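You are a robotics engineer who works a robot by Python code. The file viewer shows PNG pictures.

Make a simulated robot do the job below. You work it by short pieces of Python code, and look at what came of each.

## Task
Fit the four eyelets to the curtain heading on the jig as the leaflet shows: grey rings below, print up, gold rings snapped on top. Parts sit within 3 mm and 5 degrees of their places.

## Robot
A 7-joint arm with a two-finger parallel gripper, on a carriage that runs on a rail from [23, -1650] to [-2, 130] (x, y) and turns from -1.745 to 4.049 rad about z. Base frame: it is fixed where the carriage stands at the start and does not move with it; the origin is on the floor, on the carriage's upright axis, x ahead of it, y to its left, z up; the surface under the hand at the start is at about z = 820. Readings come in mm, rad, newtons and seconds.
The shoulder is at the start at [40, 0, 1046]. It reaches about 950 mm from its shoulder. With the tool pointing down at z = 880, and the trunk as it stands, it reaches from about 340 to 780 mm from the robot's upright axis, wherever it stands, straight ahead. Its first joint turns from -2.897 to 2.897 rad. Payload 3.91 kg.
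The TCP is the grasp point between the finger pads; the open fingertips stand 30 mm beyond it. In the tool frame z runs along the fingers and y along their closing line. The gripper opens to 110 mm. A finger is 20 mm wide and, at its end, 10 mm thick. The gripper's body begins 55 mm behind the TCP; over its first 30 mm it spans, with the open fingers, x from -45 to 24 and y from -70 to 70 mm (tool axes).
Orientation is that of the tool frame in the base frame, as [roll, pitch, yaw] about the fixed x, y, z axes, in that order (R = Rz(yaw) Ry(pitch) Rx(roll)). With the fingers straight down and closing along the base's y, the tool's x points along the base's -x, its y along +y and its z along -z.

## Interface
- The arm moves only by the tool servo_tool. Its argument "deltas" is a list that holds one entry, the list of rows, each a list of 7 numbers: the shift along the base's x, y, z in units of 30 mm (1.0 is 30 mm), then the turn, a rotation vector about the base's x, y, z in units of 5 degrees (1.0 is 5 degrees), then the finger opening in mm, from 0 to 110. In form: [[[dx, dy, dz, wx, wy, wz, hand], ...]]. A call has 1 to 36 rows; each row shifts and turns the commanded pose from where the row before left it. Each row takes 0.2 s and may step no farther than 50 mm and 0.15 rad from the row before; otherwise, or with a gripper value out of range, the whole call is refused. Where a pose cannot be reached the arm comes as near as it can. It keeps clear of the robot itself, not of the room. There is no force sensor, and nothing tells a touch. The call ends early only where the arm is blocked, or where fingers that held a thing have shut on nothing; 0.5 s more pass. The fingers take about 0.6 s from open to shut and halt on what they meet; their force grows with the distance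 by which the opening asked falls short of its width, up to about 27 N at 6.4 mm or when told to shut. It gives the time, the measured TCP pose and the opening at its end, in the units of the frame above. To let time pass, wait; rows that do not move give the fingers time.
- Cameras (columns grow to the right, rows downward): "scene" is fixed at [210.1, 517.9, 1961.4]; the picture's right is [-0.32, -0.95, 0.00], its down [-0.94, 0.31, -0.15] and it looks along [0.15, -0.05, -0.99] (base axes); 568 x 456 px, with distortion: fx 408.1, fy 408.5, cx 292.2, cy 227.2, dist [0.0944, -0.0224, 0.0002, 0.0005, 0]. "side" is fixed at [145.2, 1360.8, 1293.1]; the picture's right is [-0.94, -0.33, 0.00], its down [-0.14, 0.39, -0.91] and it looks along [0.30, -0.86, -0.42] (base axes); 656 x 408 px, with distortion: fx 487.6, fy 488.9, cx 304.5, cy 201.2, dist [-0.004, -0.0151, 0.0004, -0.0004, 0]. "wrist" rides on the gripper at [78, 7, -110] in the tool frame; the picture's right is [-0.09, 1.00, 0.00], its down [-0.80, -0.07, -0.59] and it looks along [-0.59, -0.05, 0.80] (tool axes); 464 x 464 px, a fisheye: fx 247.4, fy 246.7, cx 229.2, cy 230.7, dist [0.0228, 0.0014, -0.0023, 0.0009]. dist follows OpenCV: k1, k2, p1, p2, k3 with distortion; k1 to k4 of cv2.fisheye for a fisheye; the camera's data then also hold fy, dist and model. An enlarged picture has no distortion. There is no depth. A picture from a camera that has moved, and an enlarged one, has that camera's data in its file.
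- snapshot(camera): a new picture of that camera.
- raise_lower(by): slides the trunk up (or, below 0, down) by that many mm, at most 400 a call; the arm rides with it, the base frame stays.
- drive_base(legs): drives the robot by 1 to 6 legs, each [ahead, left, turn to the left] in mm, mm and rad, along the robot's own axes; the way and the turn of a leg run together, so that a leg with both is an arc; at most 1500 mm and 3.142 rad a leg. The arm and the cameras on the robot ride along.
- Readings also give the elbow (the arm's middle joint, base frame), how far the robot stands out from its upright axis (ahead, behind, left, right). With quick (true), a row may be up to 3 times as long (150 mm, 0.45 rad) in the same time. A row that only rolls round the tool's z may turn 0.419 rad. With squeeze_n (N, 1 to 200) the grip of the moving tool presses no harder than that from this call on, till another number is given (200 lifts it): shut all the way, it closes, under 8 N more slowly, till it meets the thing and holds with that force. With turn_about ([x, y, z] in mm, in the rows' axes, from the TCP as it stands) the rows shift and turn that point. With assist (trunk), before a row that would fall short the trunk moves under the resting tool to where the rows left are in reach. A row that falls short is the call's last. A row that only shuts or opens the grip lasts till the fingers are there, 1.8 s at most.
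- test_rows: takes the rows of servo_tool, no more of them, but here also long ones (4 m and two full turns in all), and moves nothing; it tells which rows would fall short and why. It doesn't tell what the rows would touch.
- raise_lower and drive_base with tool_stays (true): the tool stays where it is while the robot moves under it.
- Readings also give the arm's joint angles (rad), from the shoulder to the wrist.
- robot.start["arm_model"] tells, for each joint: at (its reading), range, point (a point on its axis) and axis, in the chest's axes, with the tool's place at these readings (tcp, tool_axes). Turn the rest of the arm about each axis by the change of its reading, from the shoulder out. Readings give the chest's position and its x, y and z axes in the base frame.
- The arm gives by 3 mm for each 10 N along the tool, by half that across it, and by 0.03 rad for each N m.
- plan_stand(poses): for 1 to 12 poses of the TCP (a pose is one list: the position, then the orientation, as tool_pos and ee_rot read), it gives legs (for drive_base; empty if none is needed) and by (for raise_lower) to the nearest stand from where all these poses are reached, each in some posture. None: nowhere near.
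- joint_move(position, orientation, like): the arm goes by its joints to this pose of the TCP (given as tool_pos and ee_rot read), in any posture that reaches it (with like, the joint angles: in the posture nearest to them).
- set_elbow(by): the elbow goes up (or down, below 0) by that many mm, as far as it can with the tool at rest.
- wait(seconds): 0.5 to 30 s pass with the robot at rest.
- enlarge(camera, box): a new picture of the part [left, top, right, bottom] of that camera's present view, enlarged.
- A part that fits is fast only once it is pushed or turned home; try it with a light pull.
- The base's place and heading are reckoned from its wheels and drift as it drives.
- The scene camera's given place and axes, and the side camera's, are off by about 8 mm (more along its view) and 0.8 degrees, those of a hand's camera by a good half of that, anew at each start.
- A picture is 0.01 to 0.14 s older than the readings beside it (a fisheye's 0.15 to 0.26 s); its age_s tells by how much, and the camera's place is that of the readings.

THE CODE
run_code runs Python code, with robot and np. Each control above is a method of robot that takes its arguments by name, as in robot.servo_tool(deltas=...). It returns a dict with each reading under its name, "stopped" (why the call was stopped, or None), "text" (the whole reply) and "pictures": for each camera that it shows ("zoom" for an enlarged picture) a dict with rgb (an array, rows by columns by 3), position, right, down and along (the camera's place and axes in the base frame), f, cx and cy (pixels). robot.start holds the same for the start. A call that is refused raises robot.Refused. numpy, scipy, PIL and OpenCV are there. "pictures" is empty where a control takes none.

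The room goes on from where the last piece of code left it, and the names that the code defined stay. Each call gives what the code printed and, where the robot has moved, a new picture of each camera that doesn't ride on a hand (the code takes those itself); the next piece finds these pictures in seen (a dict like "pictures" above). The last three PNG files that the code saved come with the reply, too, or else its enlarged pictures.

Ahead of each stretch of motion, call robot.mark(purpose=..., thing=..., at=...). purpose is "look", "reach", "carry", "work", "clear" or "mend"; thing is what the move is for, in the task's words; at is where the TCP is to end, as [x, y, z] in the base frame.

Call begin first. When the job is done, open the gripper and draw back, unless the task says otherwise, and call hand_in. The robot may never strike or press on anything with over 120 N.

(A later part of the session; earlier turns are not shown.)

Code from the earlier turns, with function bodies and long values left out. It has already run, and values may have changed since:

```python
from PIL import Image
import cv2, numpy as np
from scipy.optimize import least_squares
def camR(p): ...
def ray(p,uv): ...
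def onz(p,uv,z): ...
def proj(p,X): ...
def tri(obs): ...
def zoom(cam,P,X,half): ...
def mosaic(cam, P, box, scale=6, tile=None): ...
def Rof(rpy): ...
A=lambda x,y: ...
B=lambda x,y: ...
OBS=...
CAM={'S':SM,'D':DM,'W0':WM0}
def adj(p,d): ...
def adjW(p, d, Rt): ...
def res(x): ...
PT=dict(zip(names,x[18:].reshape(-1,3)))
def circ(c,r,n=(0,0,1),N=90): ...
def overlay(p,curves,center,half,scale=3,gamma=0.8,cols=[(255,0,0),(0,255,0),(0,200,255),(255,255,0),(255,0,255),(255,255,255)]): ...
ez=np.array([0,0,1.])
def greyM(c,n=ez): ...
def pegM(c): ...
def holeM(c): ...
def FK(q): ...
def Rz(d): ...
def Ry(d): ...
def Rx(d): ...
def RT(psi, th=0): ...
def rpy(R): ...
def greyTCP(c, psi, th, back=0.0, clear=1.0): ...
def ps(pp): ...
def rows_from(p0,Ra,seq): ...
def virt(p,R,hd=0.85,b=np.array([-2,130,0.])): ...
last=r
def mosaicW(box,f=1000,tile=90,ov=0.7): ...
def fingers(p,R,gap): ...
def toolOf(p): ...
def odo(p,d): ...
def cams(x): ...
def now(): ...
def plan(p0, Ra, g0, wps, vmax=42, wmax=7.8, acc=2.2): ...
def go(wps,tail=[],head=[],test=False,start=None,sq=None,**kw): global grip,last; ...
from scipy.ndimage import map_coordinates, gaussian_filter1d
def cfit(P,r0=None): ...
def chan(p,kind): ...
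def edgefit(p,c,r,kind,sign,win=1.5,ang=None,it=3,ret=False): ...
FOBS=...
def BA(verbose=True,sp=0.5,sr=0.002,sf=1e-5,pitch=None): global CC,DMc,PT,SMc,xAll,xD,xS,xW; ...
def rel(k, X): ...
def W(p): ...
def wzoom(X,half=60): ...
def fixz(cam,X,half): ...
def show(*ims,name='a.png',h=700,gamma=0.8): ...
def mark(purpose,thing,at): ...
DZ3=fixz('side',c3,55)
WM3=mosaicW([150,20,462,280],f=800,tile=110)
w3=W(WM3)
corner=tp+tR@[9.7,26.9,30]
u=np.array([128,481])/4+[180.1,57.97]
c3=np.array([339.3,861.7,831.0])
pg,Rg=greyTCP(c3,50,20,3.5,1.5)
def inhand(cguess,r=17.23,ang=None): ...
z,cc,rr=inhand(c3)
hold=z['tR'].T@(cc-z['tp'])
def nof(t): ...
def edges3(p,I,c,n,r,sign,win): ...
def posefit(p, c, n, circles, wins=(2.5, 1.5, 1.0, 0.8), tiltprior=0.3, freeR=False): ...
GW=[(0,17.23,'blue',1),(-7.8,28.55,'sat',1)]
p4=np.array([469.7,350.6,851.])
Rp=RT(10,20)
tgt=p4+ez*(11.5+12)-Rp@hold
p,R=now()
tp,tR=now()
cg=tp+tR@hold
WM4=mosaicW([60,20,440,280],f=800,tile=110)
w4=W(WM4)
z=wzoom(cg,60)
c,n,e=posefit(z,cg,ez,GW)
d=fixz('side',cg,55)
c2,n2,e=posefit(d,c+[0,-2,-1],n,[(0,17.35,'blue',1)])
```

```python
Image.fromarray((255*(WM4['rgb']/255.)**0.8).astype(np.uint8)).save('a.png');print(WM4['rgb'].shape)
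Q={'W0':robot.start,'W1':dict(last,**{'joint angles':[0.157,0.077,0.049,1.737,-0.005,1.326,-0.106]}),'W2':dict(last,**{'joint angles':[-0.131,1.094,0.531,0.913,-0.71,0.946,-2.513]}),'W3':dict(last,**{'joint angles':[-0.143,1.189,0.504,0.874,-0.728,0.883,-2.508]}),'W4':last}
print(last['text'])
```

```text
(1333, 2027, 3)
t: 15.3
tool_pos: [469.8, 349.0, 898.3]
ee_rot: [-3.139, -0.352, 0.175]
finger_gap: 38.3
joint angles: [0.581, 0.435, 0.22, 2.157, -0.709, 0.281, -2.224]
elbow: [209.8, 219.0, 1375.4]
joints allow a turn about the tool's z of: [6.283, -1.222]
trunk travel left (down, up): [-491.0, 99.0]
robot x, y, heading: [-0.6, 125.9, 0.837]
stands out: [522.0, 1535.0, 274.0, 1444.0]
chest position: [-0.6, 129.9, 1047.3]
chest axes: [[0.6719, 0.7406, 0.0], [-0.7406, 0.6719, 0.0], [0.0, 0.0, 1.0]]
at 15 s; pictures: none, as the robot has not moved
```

View /workdir/runs/start0/a.png

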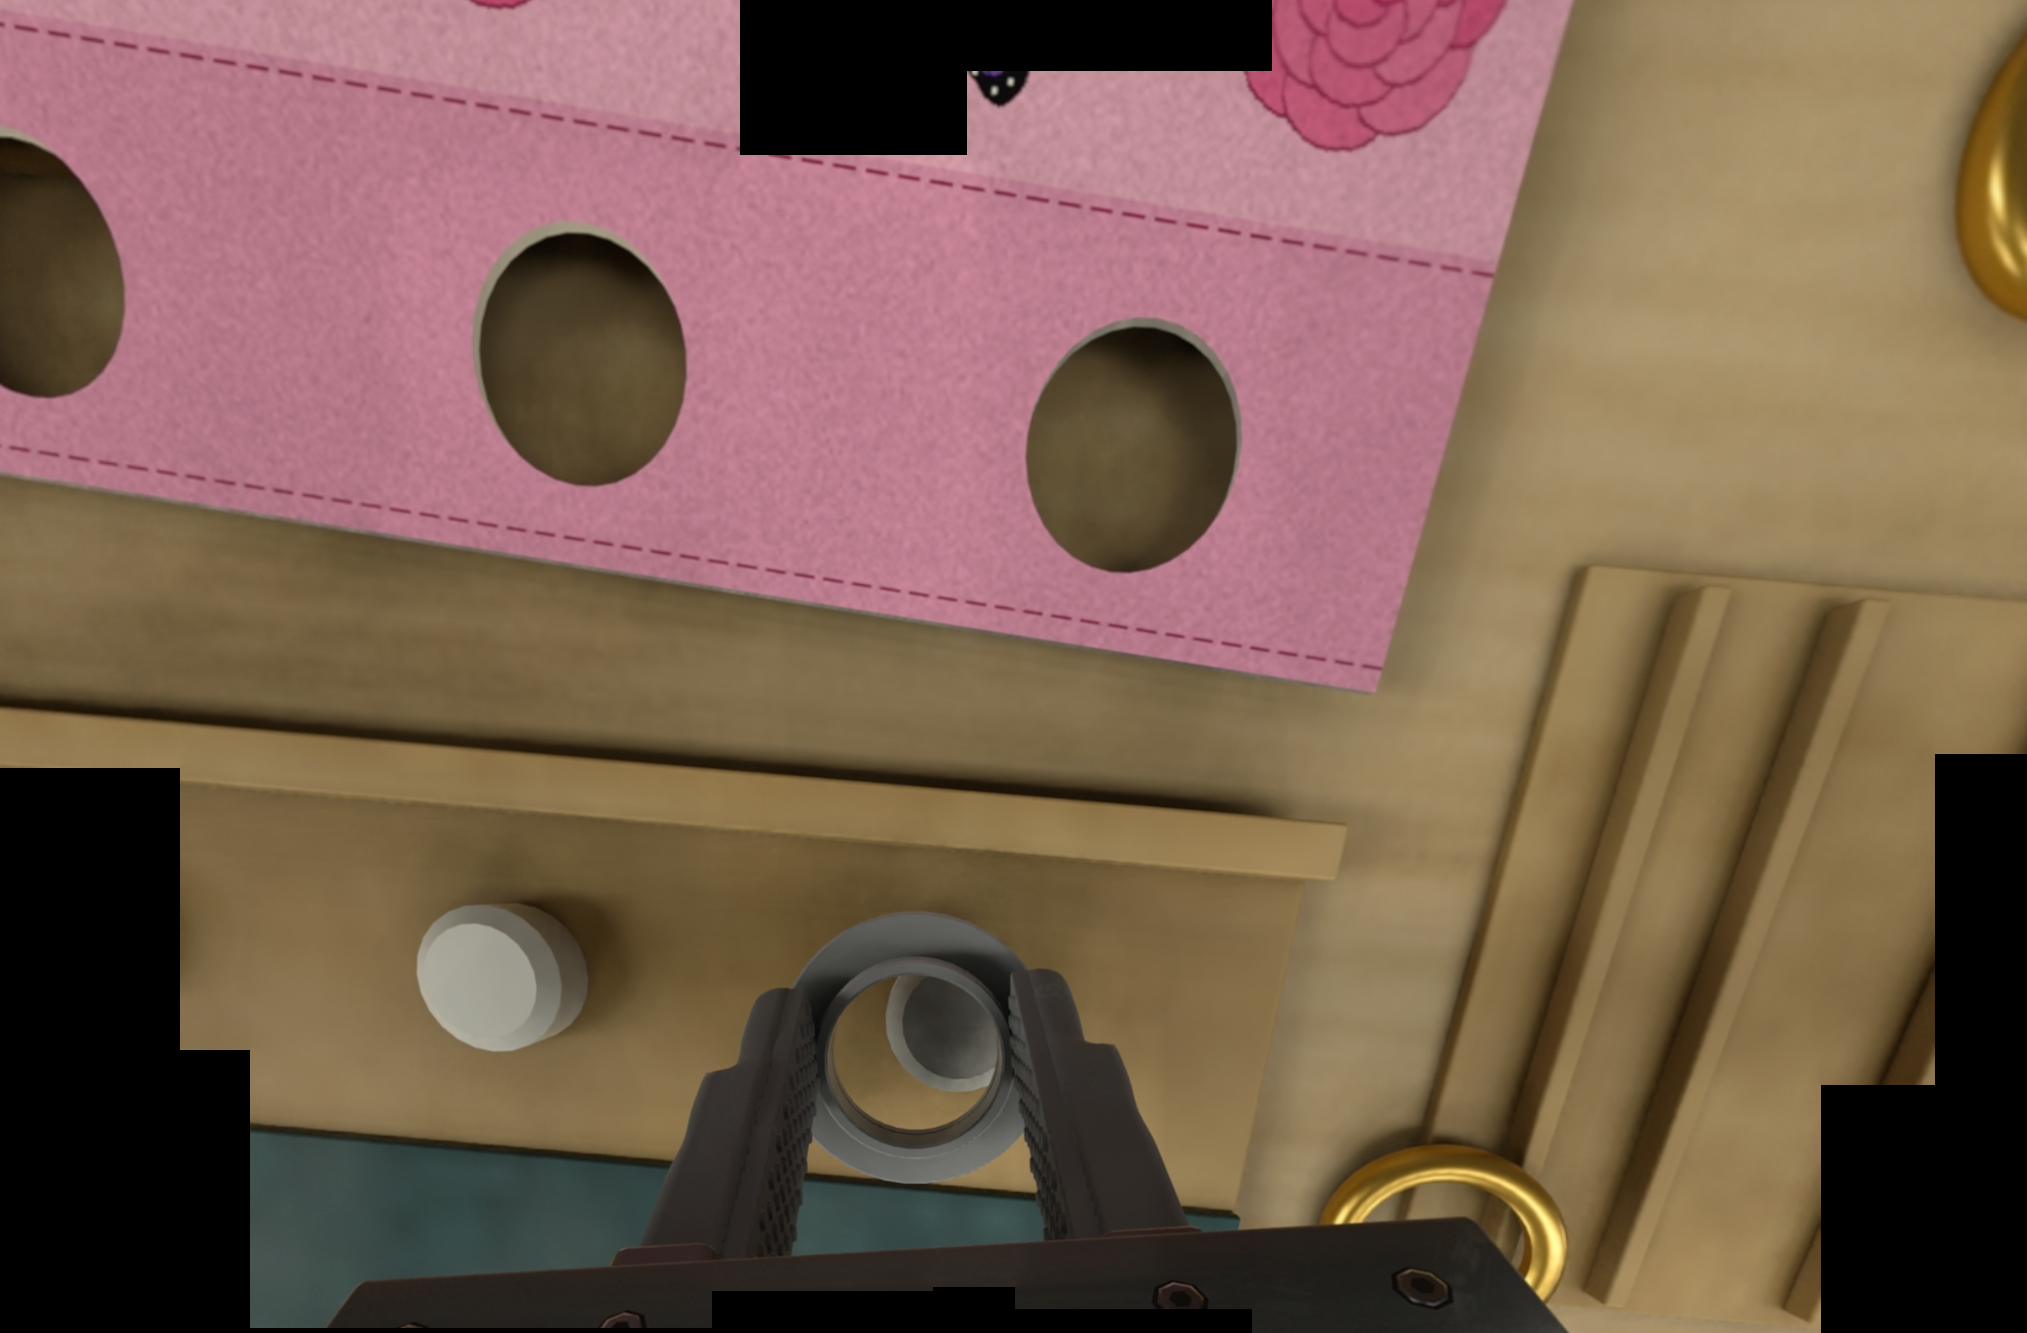

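```python
CAM['W3']=WM3;CAM['W4']=WM4
for k in ('g3','g2'):
    cc,rr,e=edgefit(w3,PT[k]-[0,4,2],17.3,'blue',1,2.5); OBS[k]['W3']=tuple(proj(w3,cc)[0])
FOBS+=[('D',DZ3,'W3',[9.7,26.9,30],np.array([128,481])/4+[180.1,57.97])]
for k,u in dict(ho3=(580,357),ho4=(1133,450)).items():
    cc,rr,e=edgefit(w4,onz(w4,u,PT[k][2])[0],21,'pink',1,2.5); print(k,cc,rr,e); OBS[k]['W4']=tuple(proj(w4,cc)[0])
for k,pp in dict(p3=[(420,975),(536,987),(470,923),(487,1038)],p4=[(902,1022),(960,1080),(920,981),(920,1064)]).items():
    v,e=cfit(onz(w4,pp,PT[k][2])); print(k,v); OBS[k]['W4']=tuple(proj(w4,[v[0],v[1],PT[k][2]])[0])
for k,u in dict(hC=(1376,693),fD=(1347,824),rk1=(1588,566)).items(): OBS[k]['W4']=u
BA(True,sp=4,sr=0.008,pitch=110)
print(rel('W4',PT['p4']),rel('W4',PT['p3']))
```

```text
ho3 [595.18 427.26 842.6 ] 20.559343807407846 0.029017506992719433
ho4 [589.03 320.02 842.55] 20.492637726958176 0.02491581795414355
p3 [475.51 449.25  13.03]
p4 [476.58 340.96  12.97]
cost 77.619389741299 5
W0 pose fix [-0.39  0.4   0.81] [0.37 0.12 0.33]
W1 pose fix [ 1.52 -6.79 -2.92] [ 0.29 -0.62 -0.38]
W2 pose fix [-0.23  1.68 -1.04] [-0.45 -0.48  0.09]
W3 pose fix [0.96 2.47 0.72] [ 0.43 -0.36  0.11]
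W4 pose fix [-2.18  2.24  2.47] [-0.12 -0.27  0.26]
S rms 0.59 []
D rms 0.49 []
W0 rms 1.21 [('p2', [0.9, 3.1]), ('fD', [2.6, -0.9])]
W1 rms 1.24 [('hB', [1.1, -3.1]), ('p1', [-0.4, 3.0]), ('p4', [-1.3, 2.6]), ('fA', [-2.9, 1.5])]
W2 rms 1.12 [('p1', [-0.8, 2.6])]
W3 rms 0.66 []
W4 rms 0.77 []
tips [ 2.41  1.66  1.99  1.33 -1.77 -1.6  -2.53 -1.97]
tips [ 1.46  0.99  2.11 -1.12 -3.64 -0.38 -0.95 -1.05]
f D W1 [ 3.15 -1.13]
f D W1 [-3.51 -0.47]
f D W2 [1.07 0.3 ]
f D W2 [ 0.18 -0.49]
f D W2 [-1.54 -0.6 ]
f D W3 [-0.25 -0.79]
[ 0.56  1.17 -0.16] [ 0.01 -0.25 -0.57]
[ 1.22 -1.84  0.03] [-0.18 -0.26 -0.04]
[ 0.33 -0.34  0.11] [0.18 0.18 0.14]
odo [-0.09  0.63] 0.06969063294730789 f% [ 0. -0. -0.]
{'hA': [718.8, 704.7, 841.5], 'hB': [574.5, 712.3, 841.5], 'hC': [551.4, 264.0, 841.5], 'hD': [695.7, 256.8, 841.5], 'bf1': [683.0, 671.9, 841.5], 'bf2': [675.4, 520.3, 841.5], 'bf3': [667.9, 369.1, 841.5], 'ho1': [606.6, 651.2, 841.5], 'ho2': [601.1, 541.2, 841.5], 'ho3': [595.3, 431.8, 841.5], 'ho4': [589.5, 321.8, 841.5], 'p1': [469.6, 672.1, 849.9], 'p2': [470.9, 562.4, 849.9], 'p3': [472.4, 453.4, 849.9], 'p4': [473.9, 343.3, 849.8], 'mA': [421.4, 751.4, 834.1], 'mB': [349.7, 750.5, 834.2], 'mC': [356.3, 263.0, 834.2], 'mD': [428.0, 263.8, 834.2], 'fA': [517.8, 752.5, 844.8], 'fD': [524.6, 264.9, 844.7], 'rk1': [585.2, 215.5, 822.2], 'rk2': [587.5, 46.5, 822.2], 'rk3': [408.9, 44.2, 822.1], 'o1': [665.1, 136.0, 822.4], 'o2': [594.0, 15.5, 822.4], 'o3': [422.8, 207.1, 829.4], 'g1': [587.4, 837.1, 831.4], 'g2': [445.0, 938.9, 831.4], 'g3': [340.4, 864.1, 831.5], 'g4': [561.2, 677.5, 831.4], 'lfB': [748.6, 342.9, 824.9], 'tc': [316.5, 1003.5, 815.3]}
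pitch 109.94298884568217 g3 [340.35 864.05 831.47] p1 [469.59 672.12 849.86]
[475.77 341.09 847.29] [474.84 451.25 847.61]
at 15 s; pictures: none, as the robot has not moved
```

```python
def settle():
    global last
    last=robot.wait(seconds=0.5)
print(toolOf(WM4)[0]); settle(); print(now()[0],last['tool_pos'],last['t'])
for k in ('ho3','ho4'):
    z=wzoom(PT[k],50); print(k,edgefit(z,PT[k]+[2,-2,-2],21,'pink',1,3.5),edgefit(W(WM4),PT[k]+[2,-2,-2],21,'pink',1,3.5))
```

```text
[468.55 349.67 898.54]
[468.61 349.81 898.83] [469.8, 349.0, 898.6] 15.8
ho3 (array([597.28, 430.49, 839.54]), np.float64(21.18289646284812), np.float64(0.03099098340896589)) (array([597.09, 428.8 , 839.54]), np.float64(20.99388468822752), np.float64(0.029849861150538004))
ho4 (array([590.75, 320.14, 839.48]), np.float64(21.07456228331884), np.float64(0.03126040744616709)) (array([590.68, 319.47, 839.48]), np.float64(20.882713652837293), np.float64(0.029259280549837285))
at 16 s; pictures: scene, side, 210_zoom.png, 212_zoom.png
```

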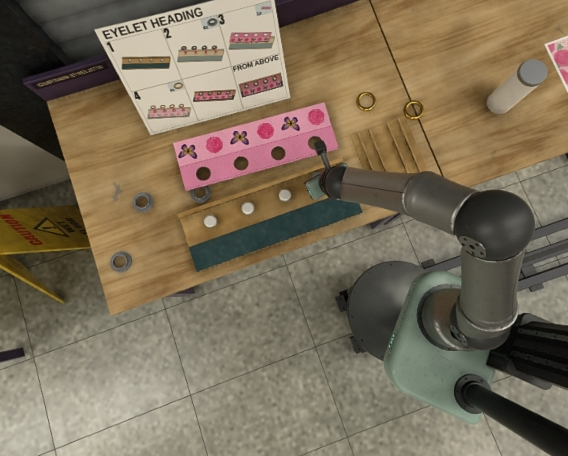

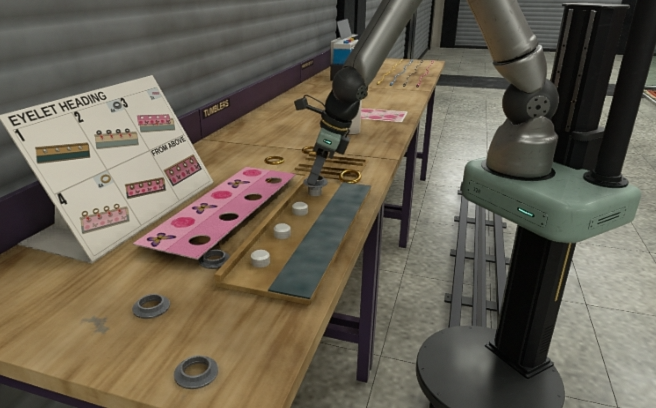

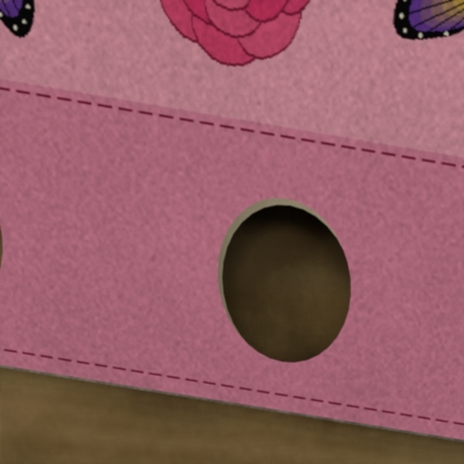

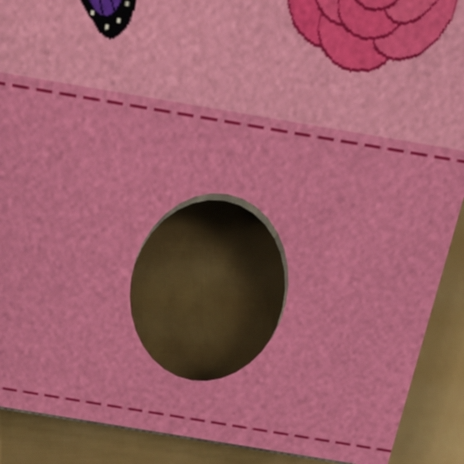

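```python
import inspect
WM4=mosaicW([60,20,440,280],f=800,tile=110); w4=W(WM4)
for k in ('ho3','ho4'):
    for zz in (841.5,840.5): print(k,edgefit(w4,np.r_[PT[k][:2],zz],21,'pink',1,3),PT[k])
cp3,rr,e=edgefit(w4,PT['p3']+[2,-1,-0.7],13.2,'lum',-1,1.5,np.arange(180,360,3));print('p3',cp3,rr,e)
cp,rr,e=edgefit(w4,PT['p4']+[2,-1.5,-4.7],17,'sat',1,1.5,np.arange(60,200,2));print('p4',cp,rr,e)
cpt,rr,e=edgefit(w4,PT['p4']+[2,-1.5,-0.7],13.2,'lum',1,1.5,np.arange(60,200,2));print('p4',cpt,rr,e)
tp,tR=now(); cg=tp+tR@np.array([-5.1,0.2,22.5])
z=wzoom(cg,60); c,n,e=posefit(z,cg,ez,[(-7.8,28.55,'sat',1)],tiltprior=0.02); print(c,n.round(3).tolist(),e, tR.T@(c-tp))
d=fixz('side',cg,55)
def greyM(c,n=ez): return [circ(c,17.3,n),circ(c,20.3,n),circ(c-n*7.8,28.8,n),circ(c-n*11.2,28.8,n)]
show(overlay(z,greyM(c,n)[:3]+[circ(cp,17)],c,230,1.5),overlay(d,greyM(c+[-1.5,1.5,0.7],n)+[circ(PT['p4']-ez*4,17)],c,100,3.5),h=900)
```

```text
ho3 (array([596.31, 429.65, 841.5 ]), np.float64(20.969384629964217), np.float64(0.02726219128039986)) [595.28 431.79 841.54]
ho3 (array([596.8 , 430.08, 840.5 ]), np.float64(21.080774656665444), np.float64(0.028482654802981955)) [595.28 431.79 841.54]
ho4 (array([589.85, 320.45, 841.5 ]), np.float64(20.855228287449215), np.float64(0.027661878394914297)) [589.51 321.8  841.48]
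ho4 (array([590.3 , 320.29, 840.5 ]), np.float64(20.96617526900235), np.float64(0.025099348972213775)) [589.51 321.8  841.48]
p3 [474.16 452.06 849.2 ] 12.909132026702938 0.016254982815533836
p4 [475.4  342.14 845.11] 17.098249730175926 0.044045044094630725
p4 [475.23 342.18 849.11] 12.89364298596 0.04685137742120471
[471.95 350.47 873.37] [0.016, -0.008, 1.0] 0.006114601667622566 [-5.56 -0.06 25.07]
at 16 s; pictures: a.png
```

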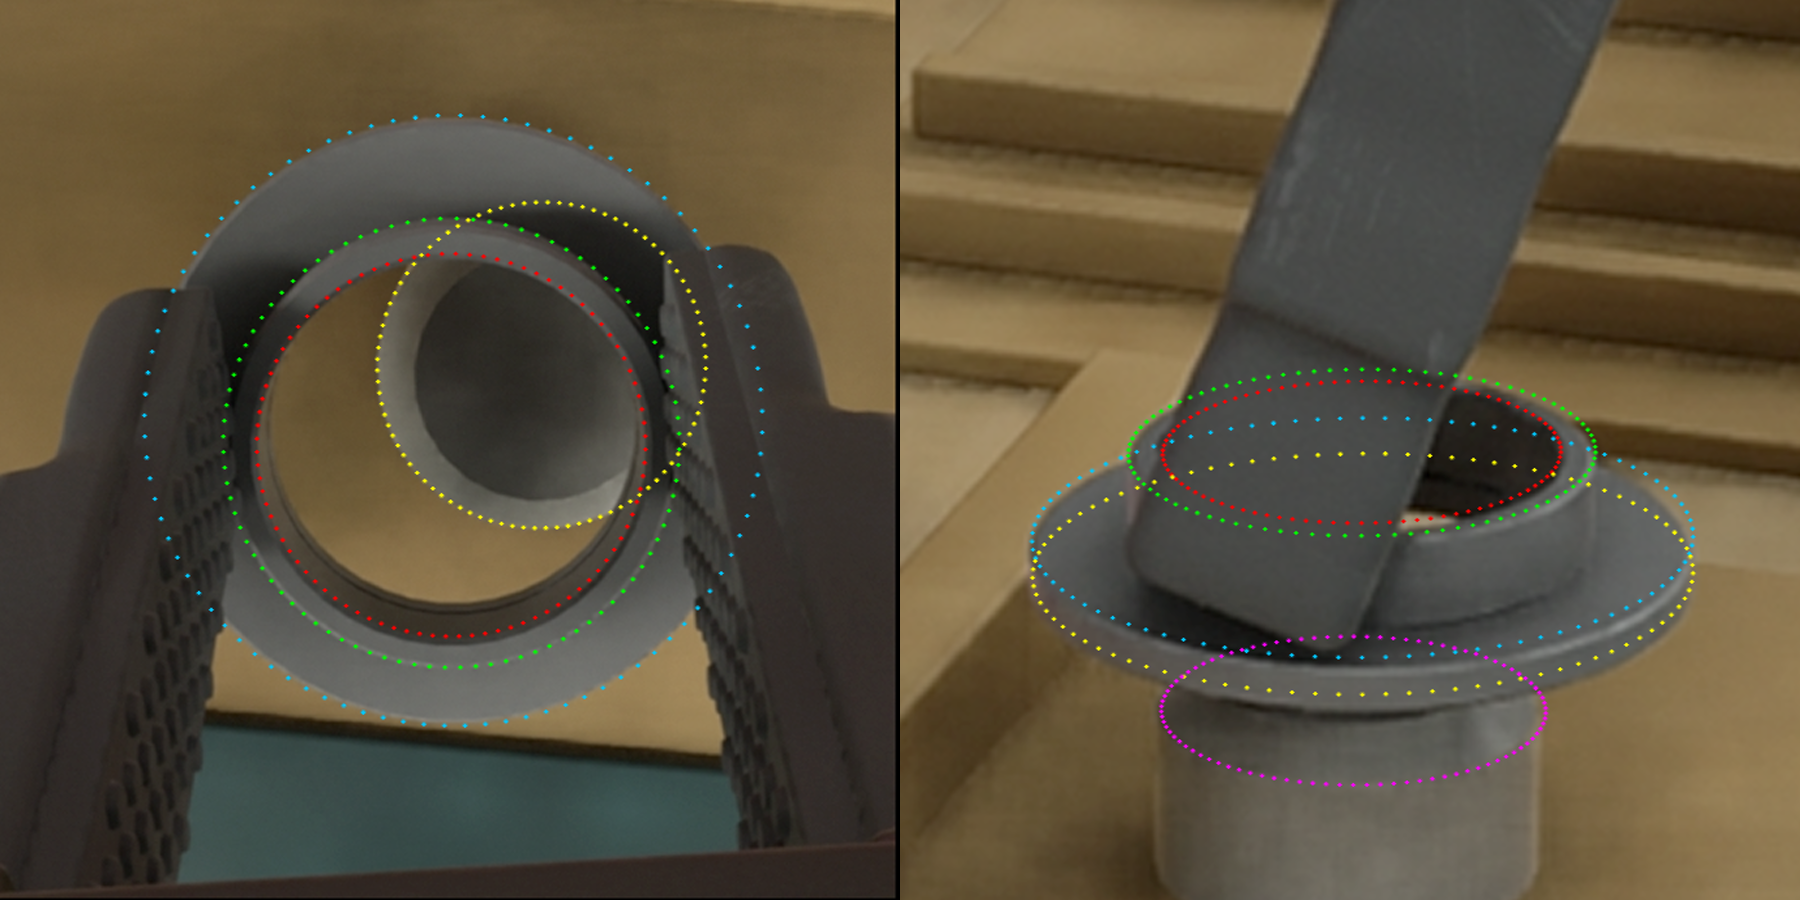

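```python
_go=go
def go(*a,rest=True,**k):
    s=_go(*a,**k)
    if rest and not k.get('test'): settle()
    return s
peg=np.array([475.3,342.15,849.4]); c=np.array([471.9,350.5,873.7]); off=tp-c
go([(peg+ez*14+off,tR,0,3),(peg+ez*(-7.4)+off,tR,0,0)],vmax=7)
tp,tR=now();cg=tp-off
z=wzoom(cg,60);d=fixz('side',cg,55)
show(overlay(z,[circ(peg,13)],cg,230,1.5),overlay(d,greyM(PT['p4']-ez*7.7),cg,100,3.5),h=700)
```

```text
8 rows; t 17.5 stopped None pos [473.07 341.93 868.48] read [473.4, 342.1, 868.8] err [1.06 0.46 1.35] deg [-0.29 -0.07 -0.1 ] gap 38.3 q [0.499, 0.499, 0.105, 2.164, -0.787, 0.195, -2.145] chest z 1047.3
at 18 s; pictures: scene, side, a.png
```

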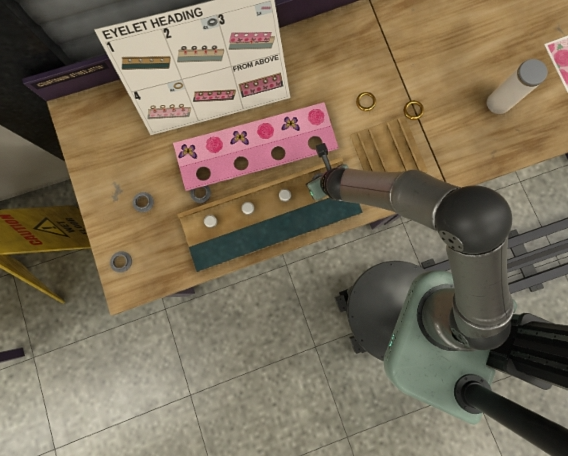

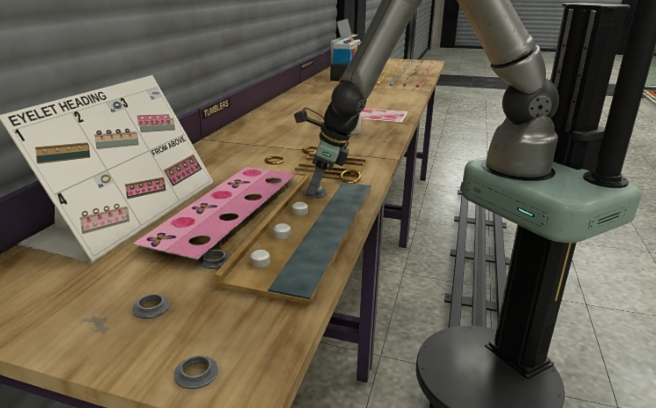

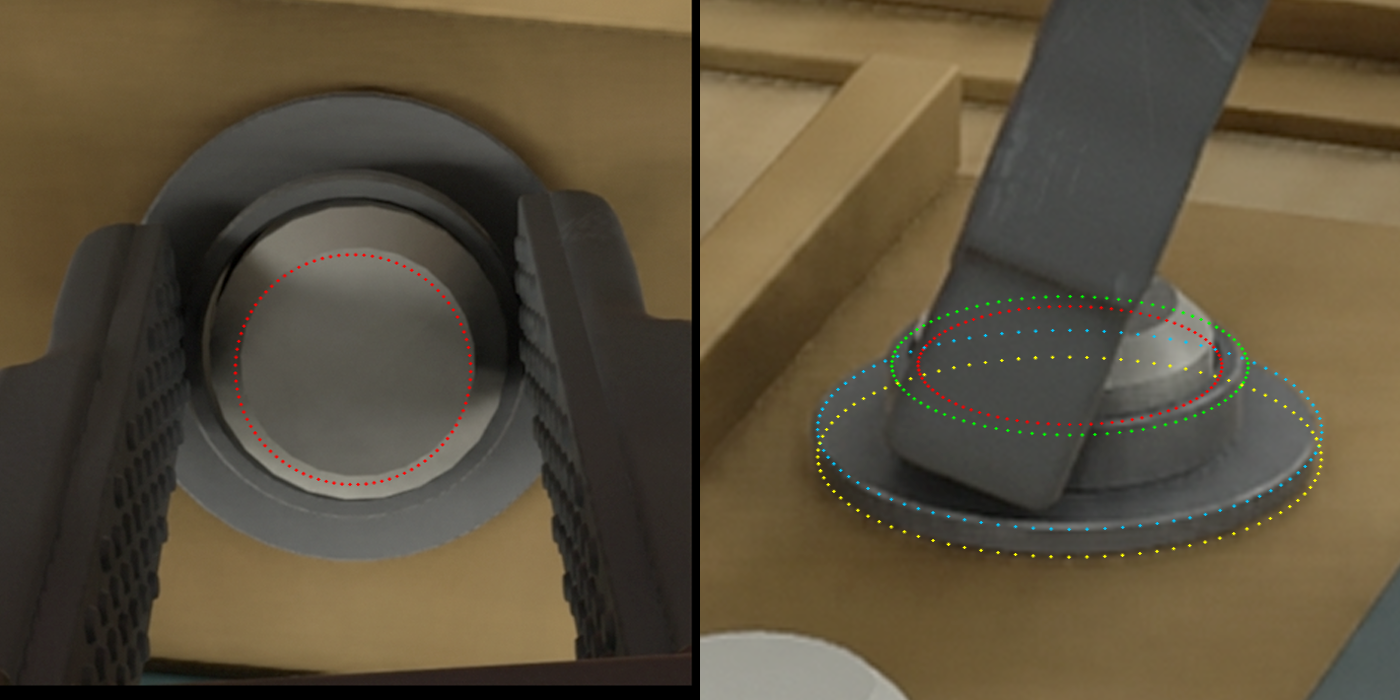

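```python
p,R=now()
mark('clear','grey ring',p+ez*25)
go([(p+ez*25,R,54,0)],head=[54],rest=False,acc=1.2,vmax=25)
c2=PT['g2']+[0,-1.5,0]
pg,Rg=greyTCP(c2,50,46,0,1.5)
p,R=now()
mark('reach','grey ring',pg)
go([(p+[-5,25,35],R,54,40),(pg+[-5,-25,55],Rg,54,40),(pg+ez*25,Rg,54,0,20)])
def lookgrey(cg,ang=None):
    z=wzoom(cg,60)
    c,rr,e=edgefit(z,cg,17.3,'blue',1,3,ang); c,rr,e=edgefit(z,c,17.3,'blue',1,1.2,ang)
    cf,rf,ef=edgefit(z,c-ez*7.8,28.6,'sat',1,1.5,ang)
    cs=z['position']+(c-z['position'])*17.4/rr; cs2=z['position']+(cf-z['position'])*28.8/rf+ez*7.8
    print('collar',c,round(rr,2),round(e,2),'flange',cf,round(rf,2),round(ef,2),'by size',cs,cs2)
    d=fixz('side',cg+ez*15,55)
    show(overlay(z,[circ(c,rr),circ(cf,rf)],cg,230,1.5),overlay(d,fingers(z['tp'],z['tR'],last['finger_gap']),cg+ez*15,200,1.75))
    return c
c2=lookgrey(c2)
```

```text
4 rows; t 19.4 stopped None pos [471.99 342.88 891.9 ] read [471.7, 342.7, 892.6] err [-1.13  0.92 -1.5 ] deg [ 0.4  -0.16 -0.03] gap 54.0 q [0.585, 0.449, 0.202, 2.162, -0.735, 0.253, -2.21] chest z 1047.2
18 rows; t 23.5 stopped None pos [436.75 924.1  878.72] read [436.7, 925.8, 878.6] err [ 1.13 -2.12  0.76] deg [-0.15  0.21 -0.04] gap 54.0 q [-0.162, 1.321, 0.415, 0.632, -0.965, 0.541, -2.396] chest z 1047.3
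collar [445.82 937.57 831.43] 17.41 0.1 flange [445.87 937.32 823.63] 28.56 0.05 by size [445.81 937.55 831.54] [446.03 937.62 829.88]
at 24 s; pictures: scene, side, a.png
```

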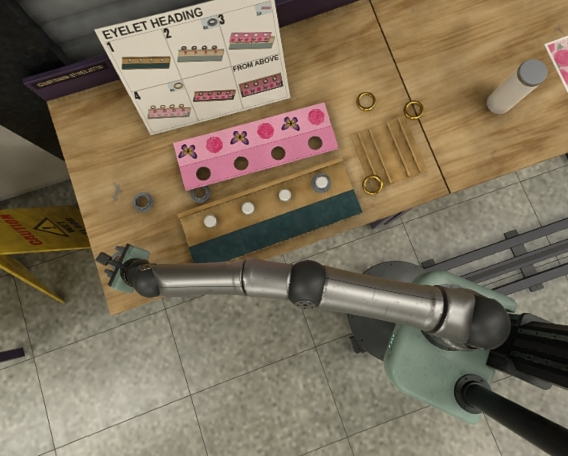

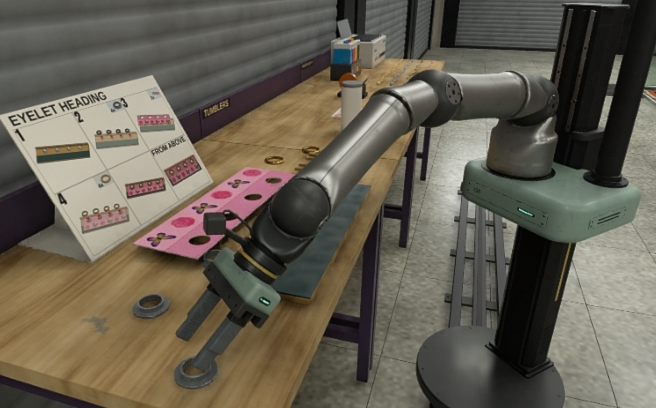

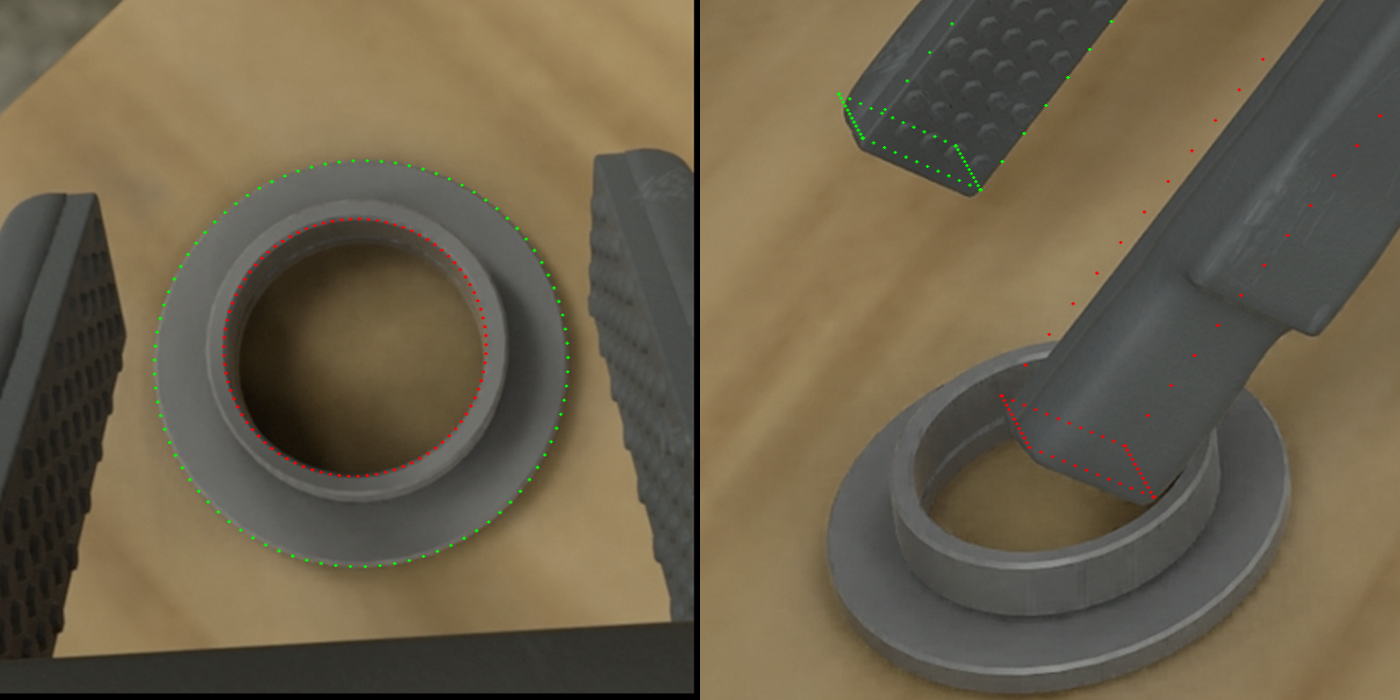

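```python
c2=np.array([445.85,937.5,831.1]); pg,Rg=greyTCP(c2,50,46,0,0.8)
go([(pg,Rg,54,0)],tail=[0,0],vmax=12)
def heldgrey(cg,n=ez):
    z=wzoom(cg,60); c,n,e=posefit(z,cg,n,[(-7.8,28.65,'sat',1)],tiltprior=0.02); h=z['tR'].T@(c-z['tp']); print('ring',c,n.round(3).tolist(),round(e,2),'hold',h)
    d=fixz('side',cg,55)
    show(overlay(z,greyM(c,n)[:3],c,230,1.5),overlay(d,greyM(c,n),c,170,2.05))
    return c,h
c,hold=heldgrey(c2)
```

```text
7 rows; t 26.2 stopped None pos [435.04 928.69 851.88] read [435.5, 928.1, 852.4] err [-1.41  2.4  -0.05] deg [-0.2  -0.27 -0.  ] gap 39.0 q [-0.18, 1.375, 0.396, 0.592, -0.976, 0.522, -2.381] chest z 1047.2
ring [444.5  939.57 830.03] [0.008, -0.031, 0.999] 0.04 hold [-5.71  0.12 25.56]
at 27 s; pictures: scene, side, a.png
```

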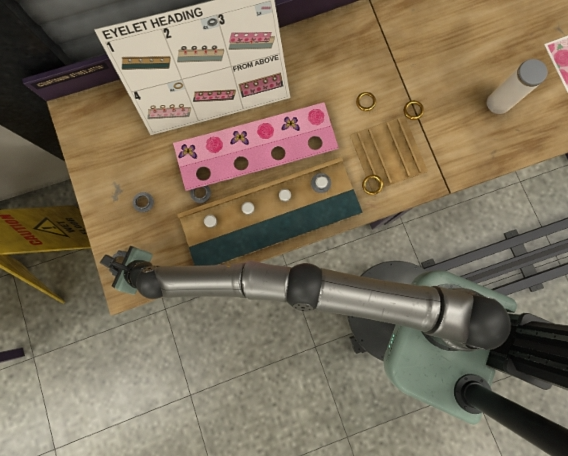

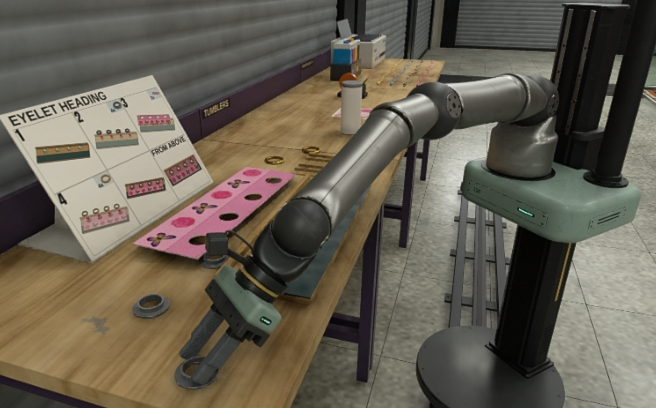

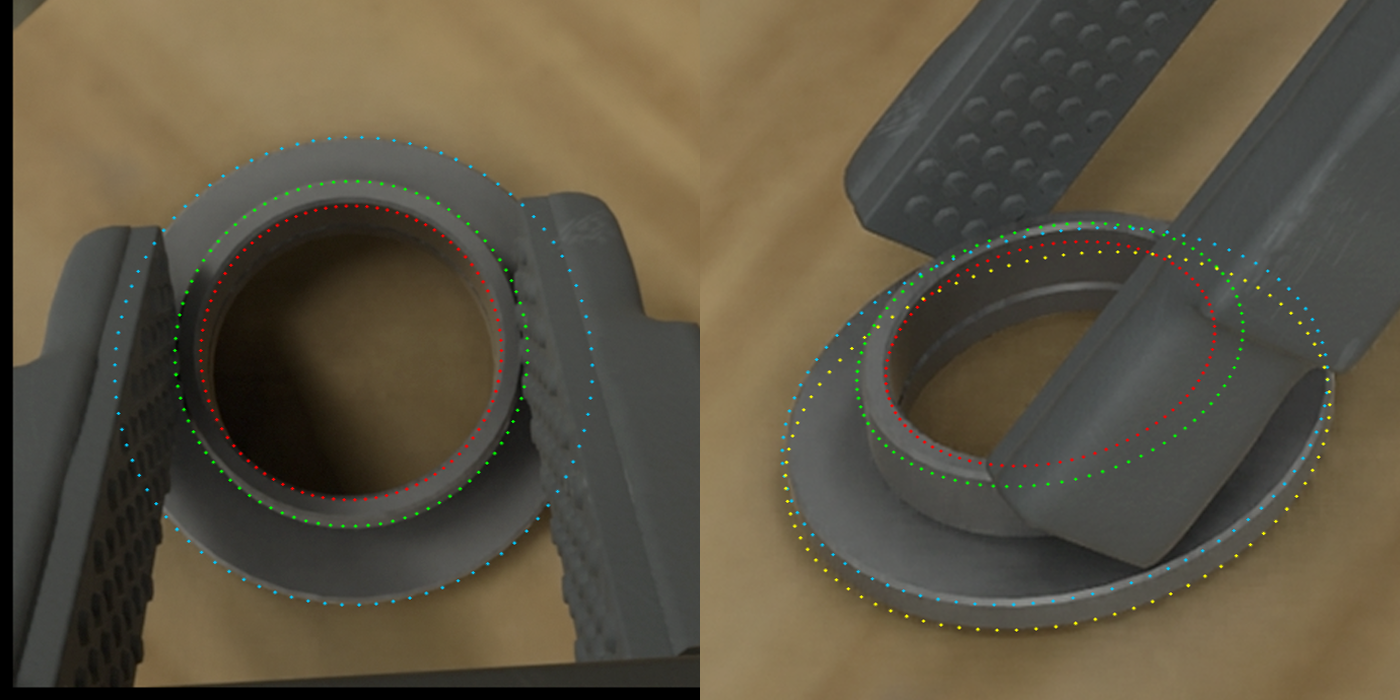

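```python
def overpeg(pegg,hold):
    tp,tR=now(); cg=tp+tR@hold
    z=wzoom(cg,60); c,n,e=posefit(z,cg,ez,[(-7.8,28.5,'sat',1)],tiltprior=0.02); print('ring',c,n.round(3).tolist(),round(e,2),'hold',tR.T@(c-tp))
    cp,rr,e=edgefit(z,pegg-ez*4,17,'sat',1,2.0); print('peg side',cp,rr,e)
    res=[edgefit(z,pegg,12.9,'lum',sg,2.0) for sg in (1,-1)]; print('peg top',res)
    d=fixz('side',cg,55)
    show(overlay(z,[circ(c,17.3,n),circ(c-n*7.8,28.5,n),circ(res[0][0],res[0][1]),circ(cp,rr)],c,200,2),overlay(d,greyM(c,n),c,120,3.3),h=800)
    return c,res[0][0],cp
p,R=now(); hold=R.T@(c+ez*0.9-p)
peg=np.array([474.1,452.1,849.5]); Rp=RT(8,46); tgt=peg+ez*(11.3+8)-Rp@hold
mark('carry','grey ring',peg-ez*7.5-Rp@hold)
go([(p+[-4,-8,58],R,0,40),(tgt+[-3,20,28],Rp,0,40),(tgt,Rp,0,0,20)])
c,cpt,cp=overpeg(peg,hold)
```

```text
16 rows; t 30.3 stopped None pos [462.12 449.18 886.74] read [462.0, 450.2, 887.4] err [ 2.32 -1.03 -3.02] deg [0.18 0.03 0.26] gap 39.0 q [-0.874, 1.077, -1.215, 2.224, -0.855, -0.445, -1.255] chest z 1047.3
ring [476.18 451.53 866.17] [-0.014, -0.015, 1.0] 0.0 hold [-4.91 -0.03 24.67]
peg side [474.33 451.49 845.5 ] 16.764138062756935 0.048264117779204696
peg top [(array([473.99, 451.35, 849.5 ]), np.float64(12.667307354838544), np.float64(0.1379179539654558)), (array([473.81, 451.12, 849.5 ]), np.float64(13.37661978493175), np.float64(0.120553713727789))]
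at 31 s; pictures: scene, side, a.png
```

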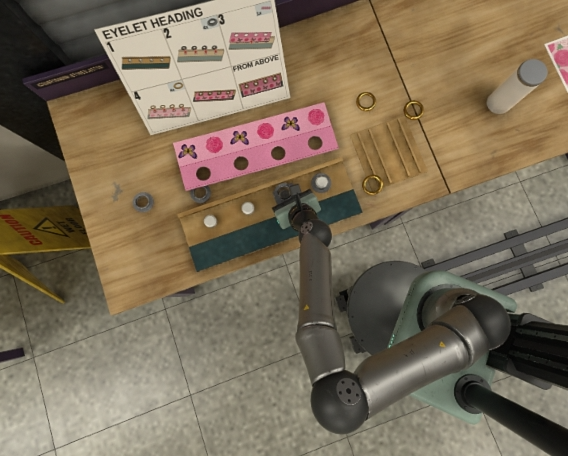

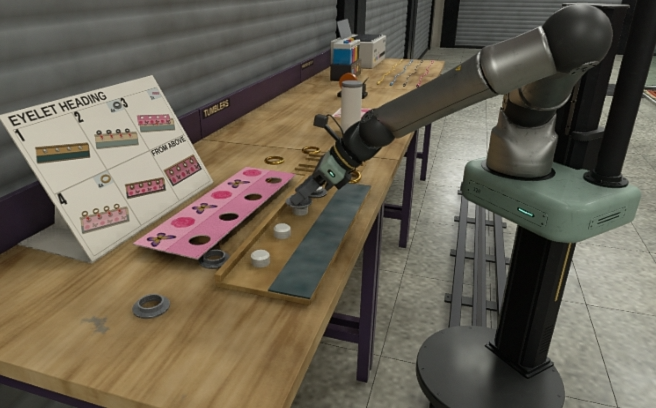

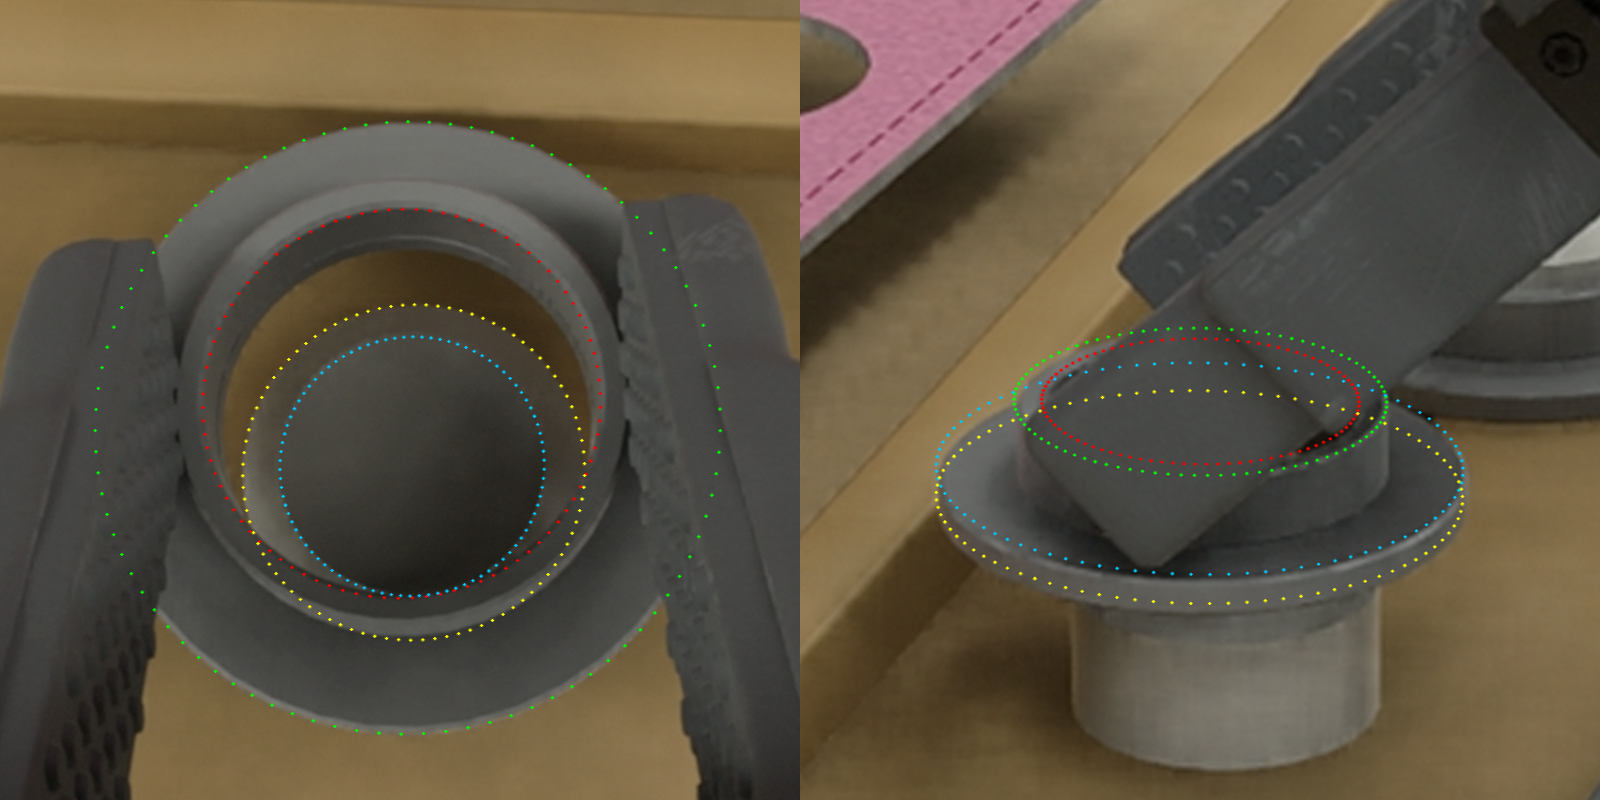

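```python
def lower_grey(c,peg,key):
    tp,tR=now(); off=tp-c
    go([(peg+ez*13+off,tR,0,2),(peg+ez*(-7.4)+off,tR,0,0)],vmax=7)
    tp,tR=now();cg=tp-off
    z=wzoom(cg,60);d=fixz('side',cg,55)
    show(overlay(z,[circ(peg,13)],cg,230,1.5),overlay(d,greyM(PT[key]-ez*7.7),cg,125,2.8),h=700)
lower_grey(c,np.array([474.2,451.4,848.6]),'p3')
```

```text
6 rows; t 32.2 stopped None pos [458.96 449.31 863.99] read [459.7, 450.1, 864.2] err [-1.06  0.06  2.12] deg [ 0.06 -0.11 -0.02] gap 38.9 q [-0.874, 1.155, -1.194, 2.225, -0.775, -0.483, -1.265] chest z 1047.3
at 33 s; pictures: scene, side, a.png
```

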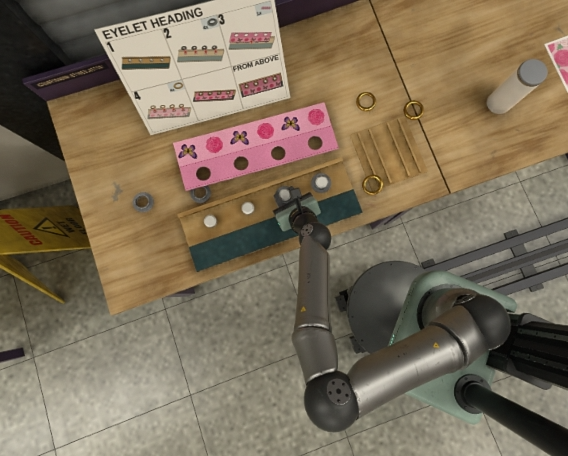

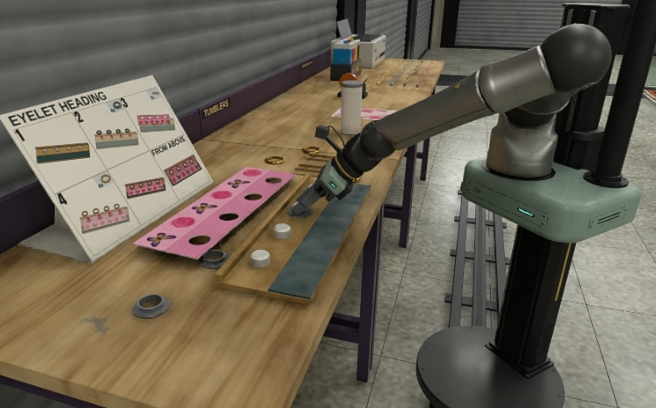

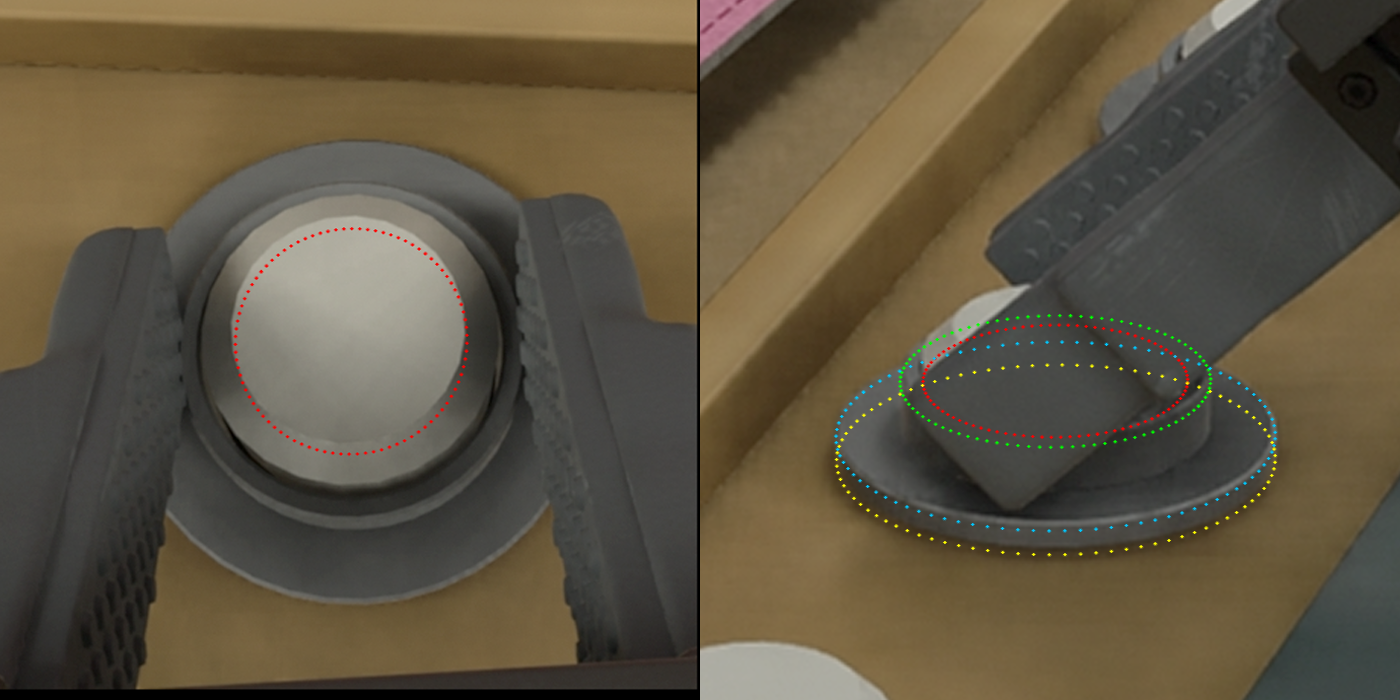

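```python
def release(thing,g=54,up=25):
    p,R=now(); mark('clear',thing,p+ez*up)
    go([(p+ez*up,R,g,0)],head=[g],rest=False,acc=1.2,vmax=25)
release('grey ring')
c1=PT['g1']+[0.5,-1,0]
pg,Rg=greyTCP(c1,38,46,0,0.8)
p,R=now()
mark('reach','grey ring',pg)
go([(p+[5,25,33],R,54,40),(pg+[-8,-25,55],Rg,54,40),(pg+ez*25,Rg,54,0,20)])
c1=lookgrey(c1)
```

```text
4 rows; t 34.1 stopped None pos [458.64 451.57 888.07] read [459.3, 451.4, 889.5] err [-0.92  2.17 -3.08] deg [ 0.04 -0.03 -0.53] gap 53.8 q [-0.881, 1.066, -1.208, 2.222, -0.855, -0.422, -1.25] chest z 1047.3
14 rows; t 37.4 stopped None pos [576.55 824.91 876.01] read [576.7, 824.8, 877.0] err [ 0.2  -2.2  -1.27] deg [0.13 0.2  0.13] gap 53.8 q [-0.382, 1.44, -1.065, 0.698, -1.965, -0.56, -0.113] chest z 1047.7
collar [587.99 837.52 831.45] 17.35 0.05 flange [587.99 837.35 823.65] 28.57 0.05 by size [588.06 837.61 830.96] [588.2  837.62 829.94]
at 38 s; pictures: scene, side, a.png
```

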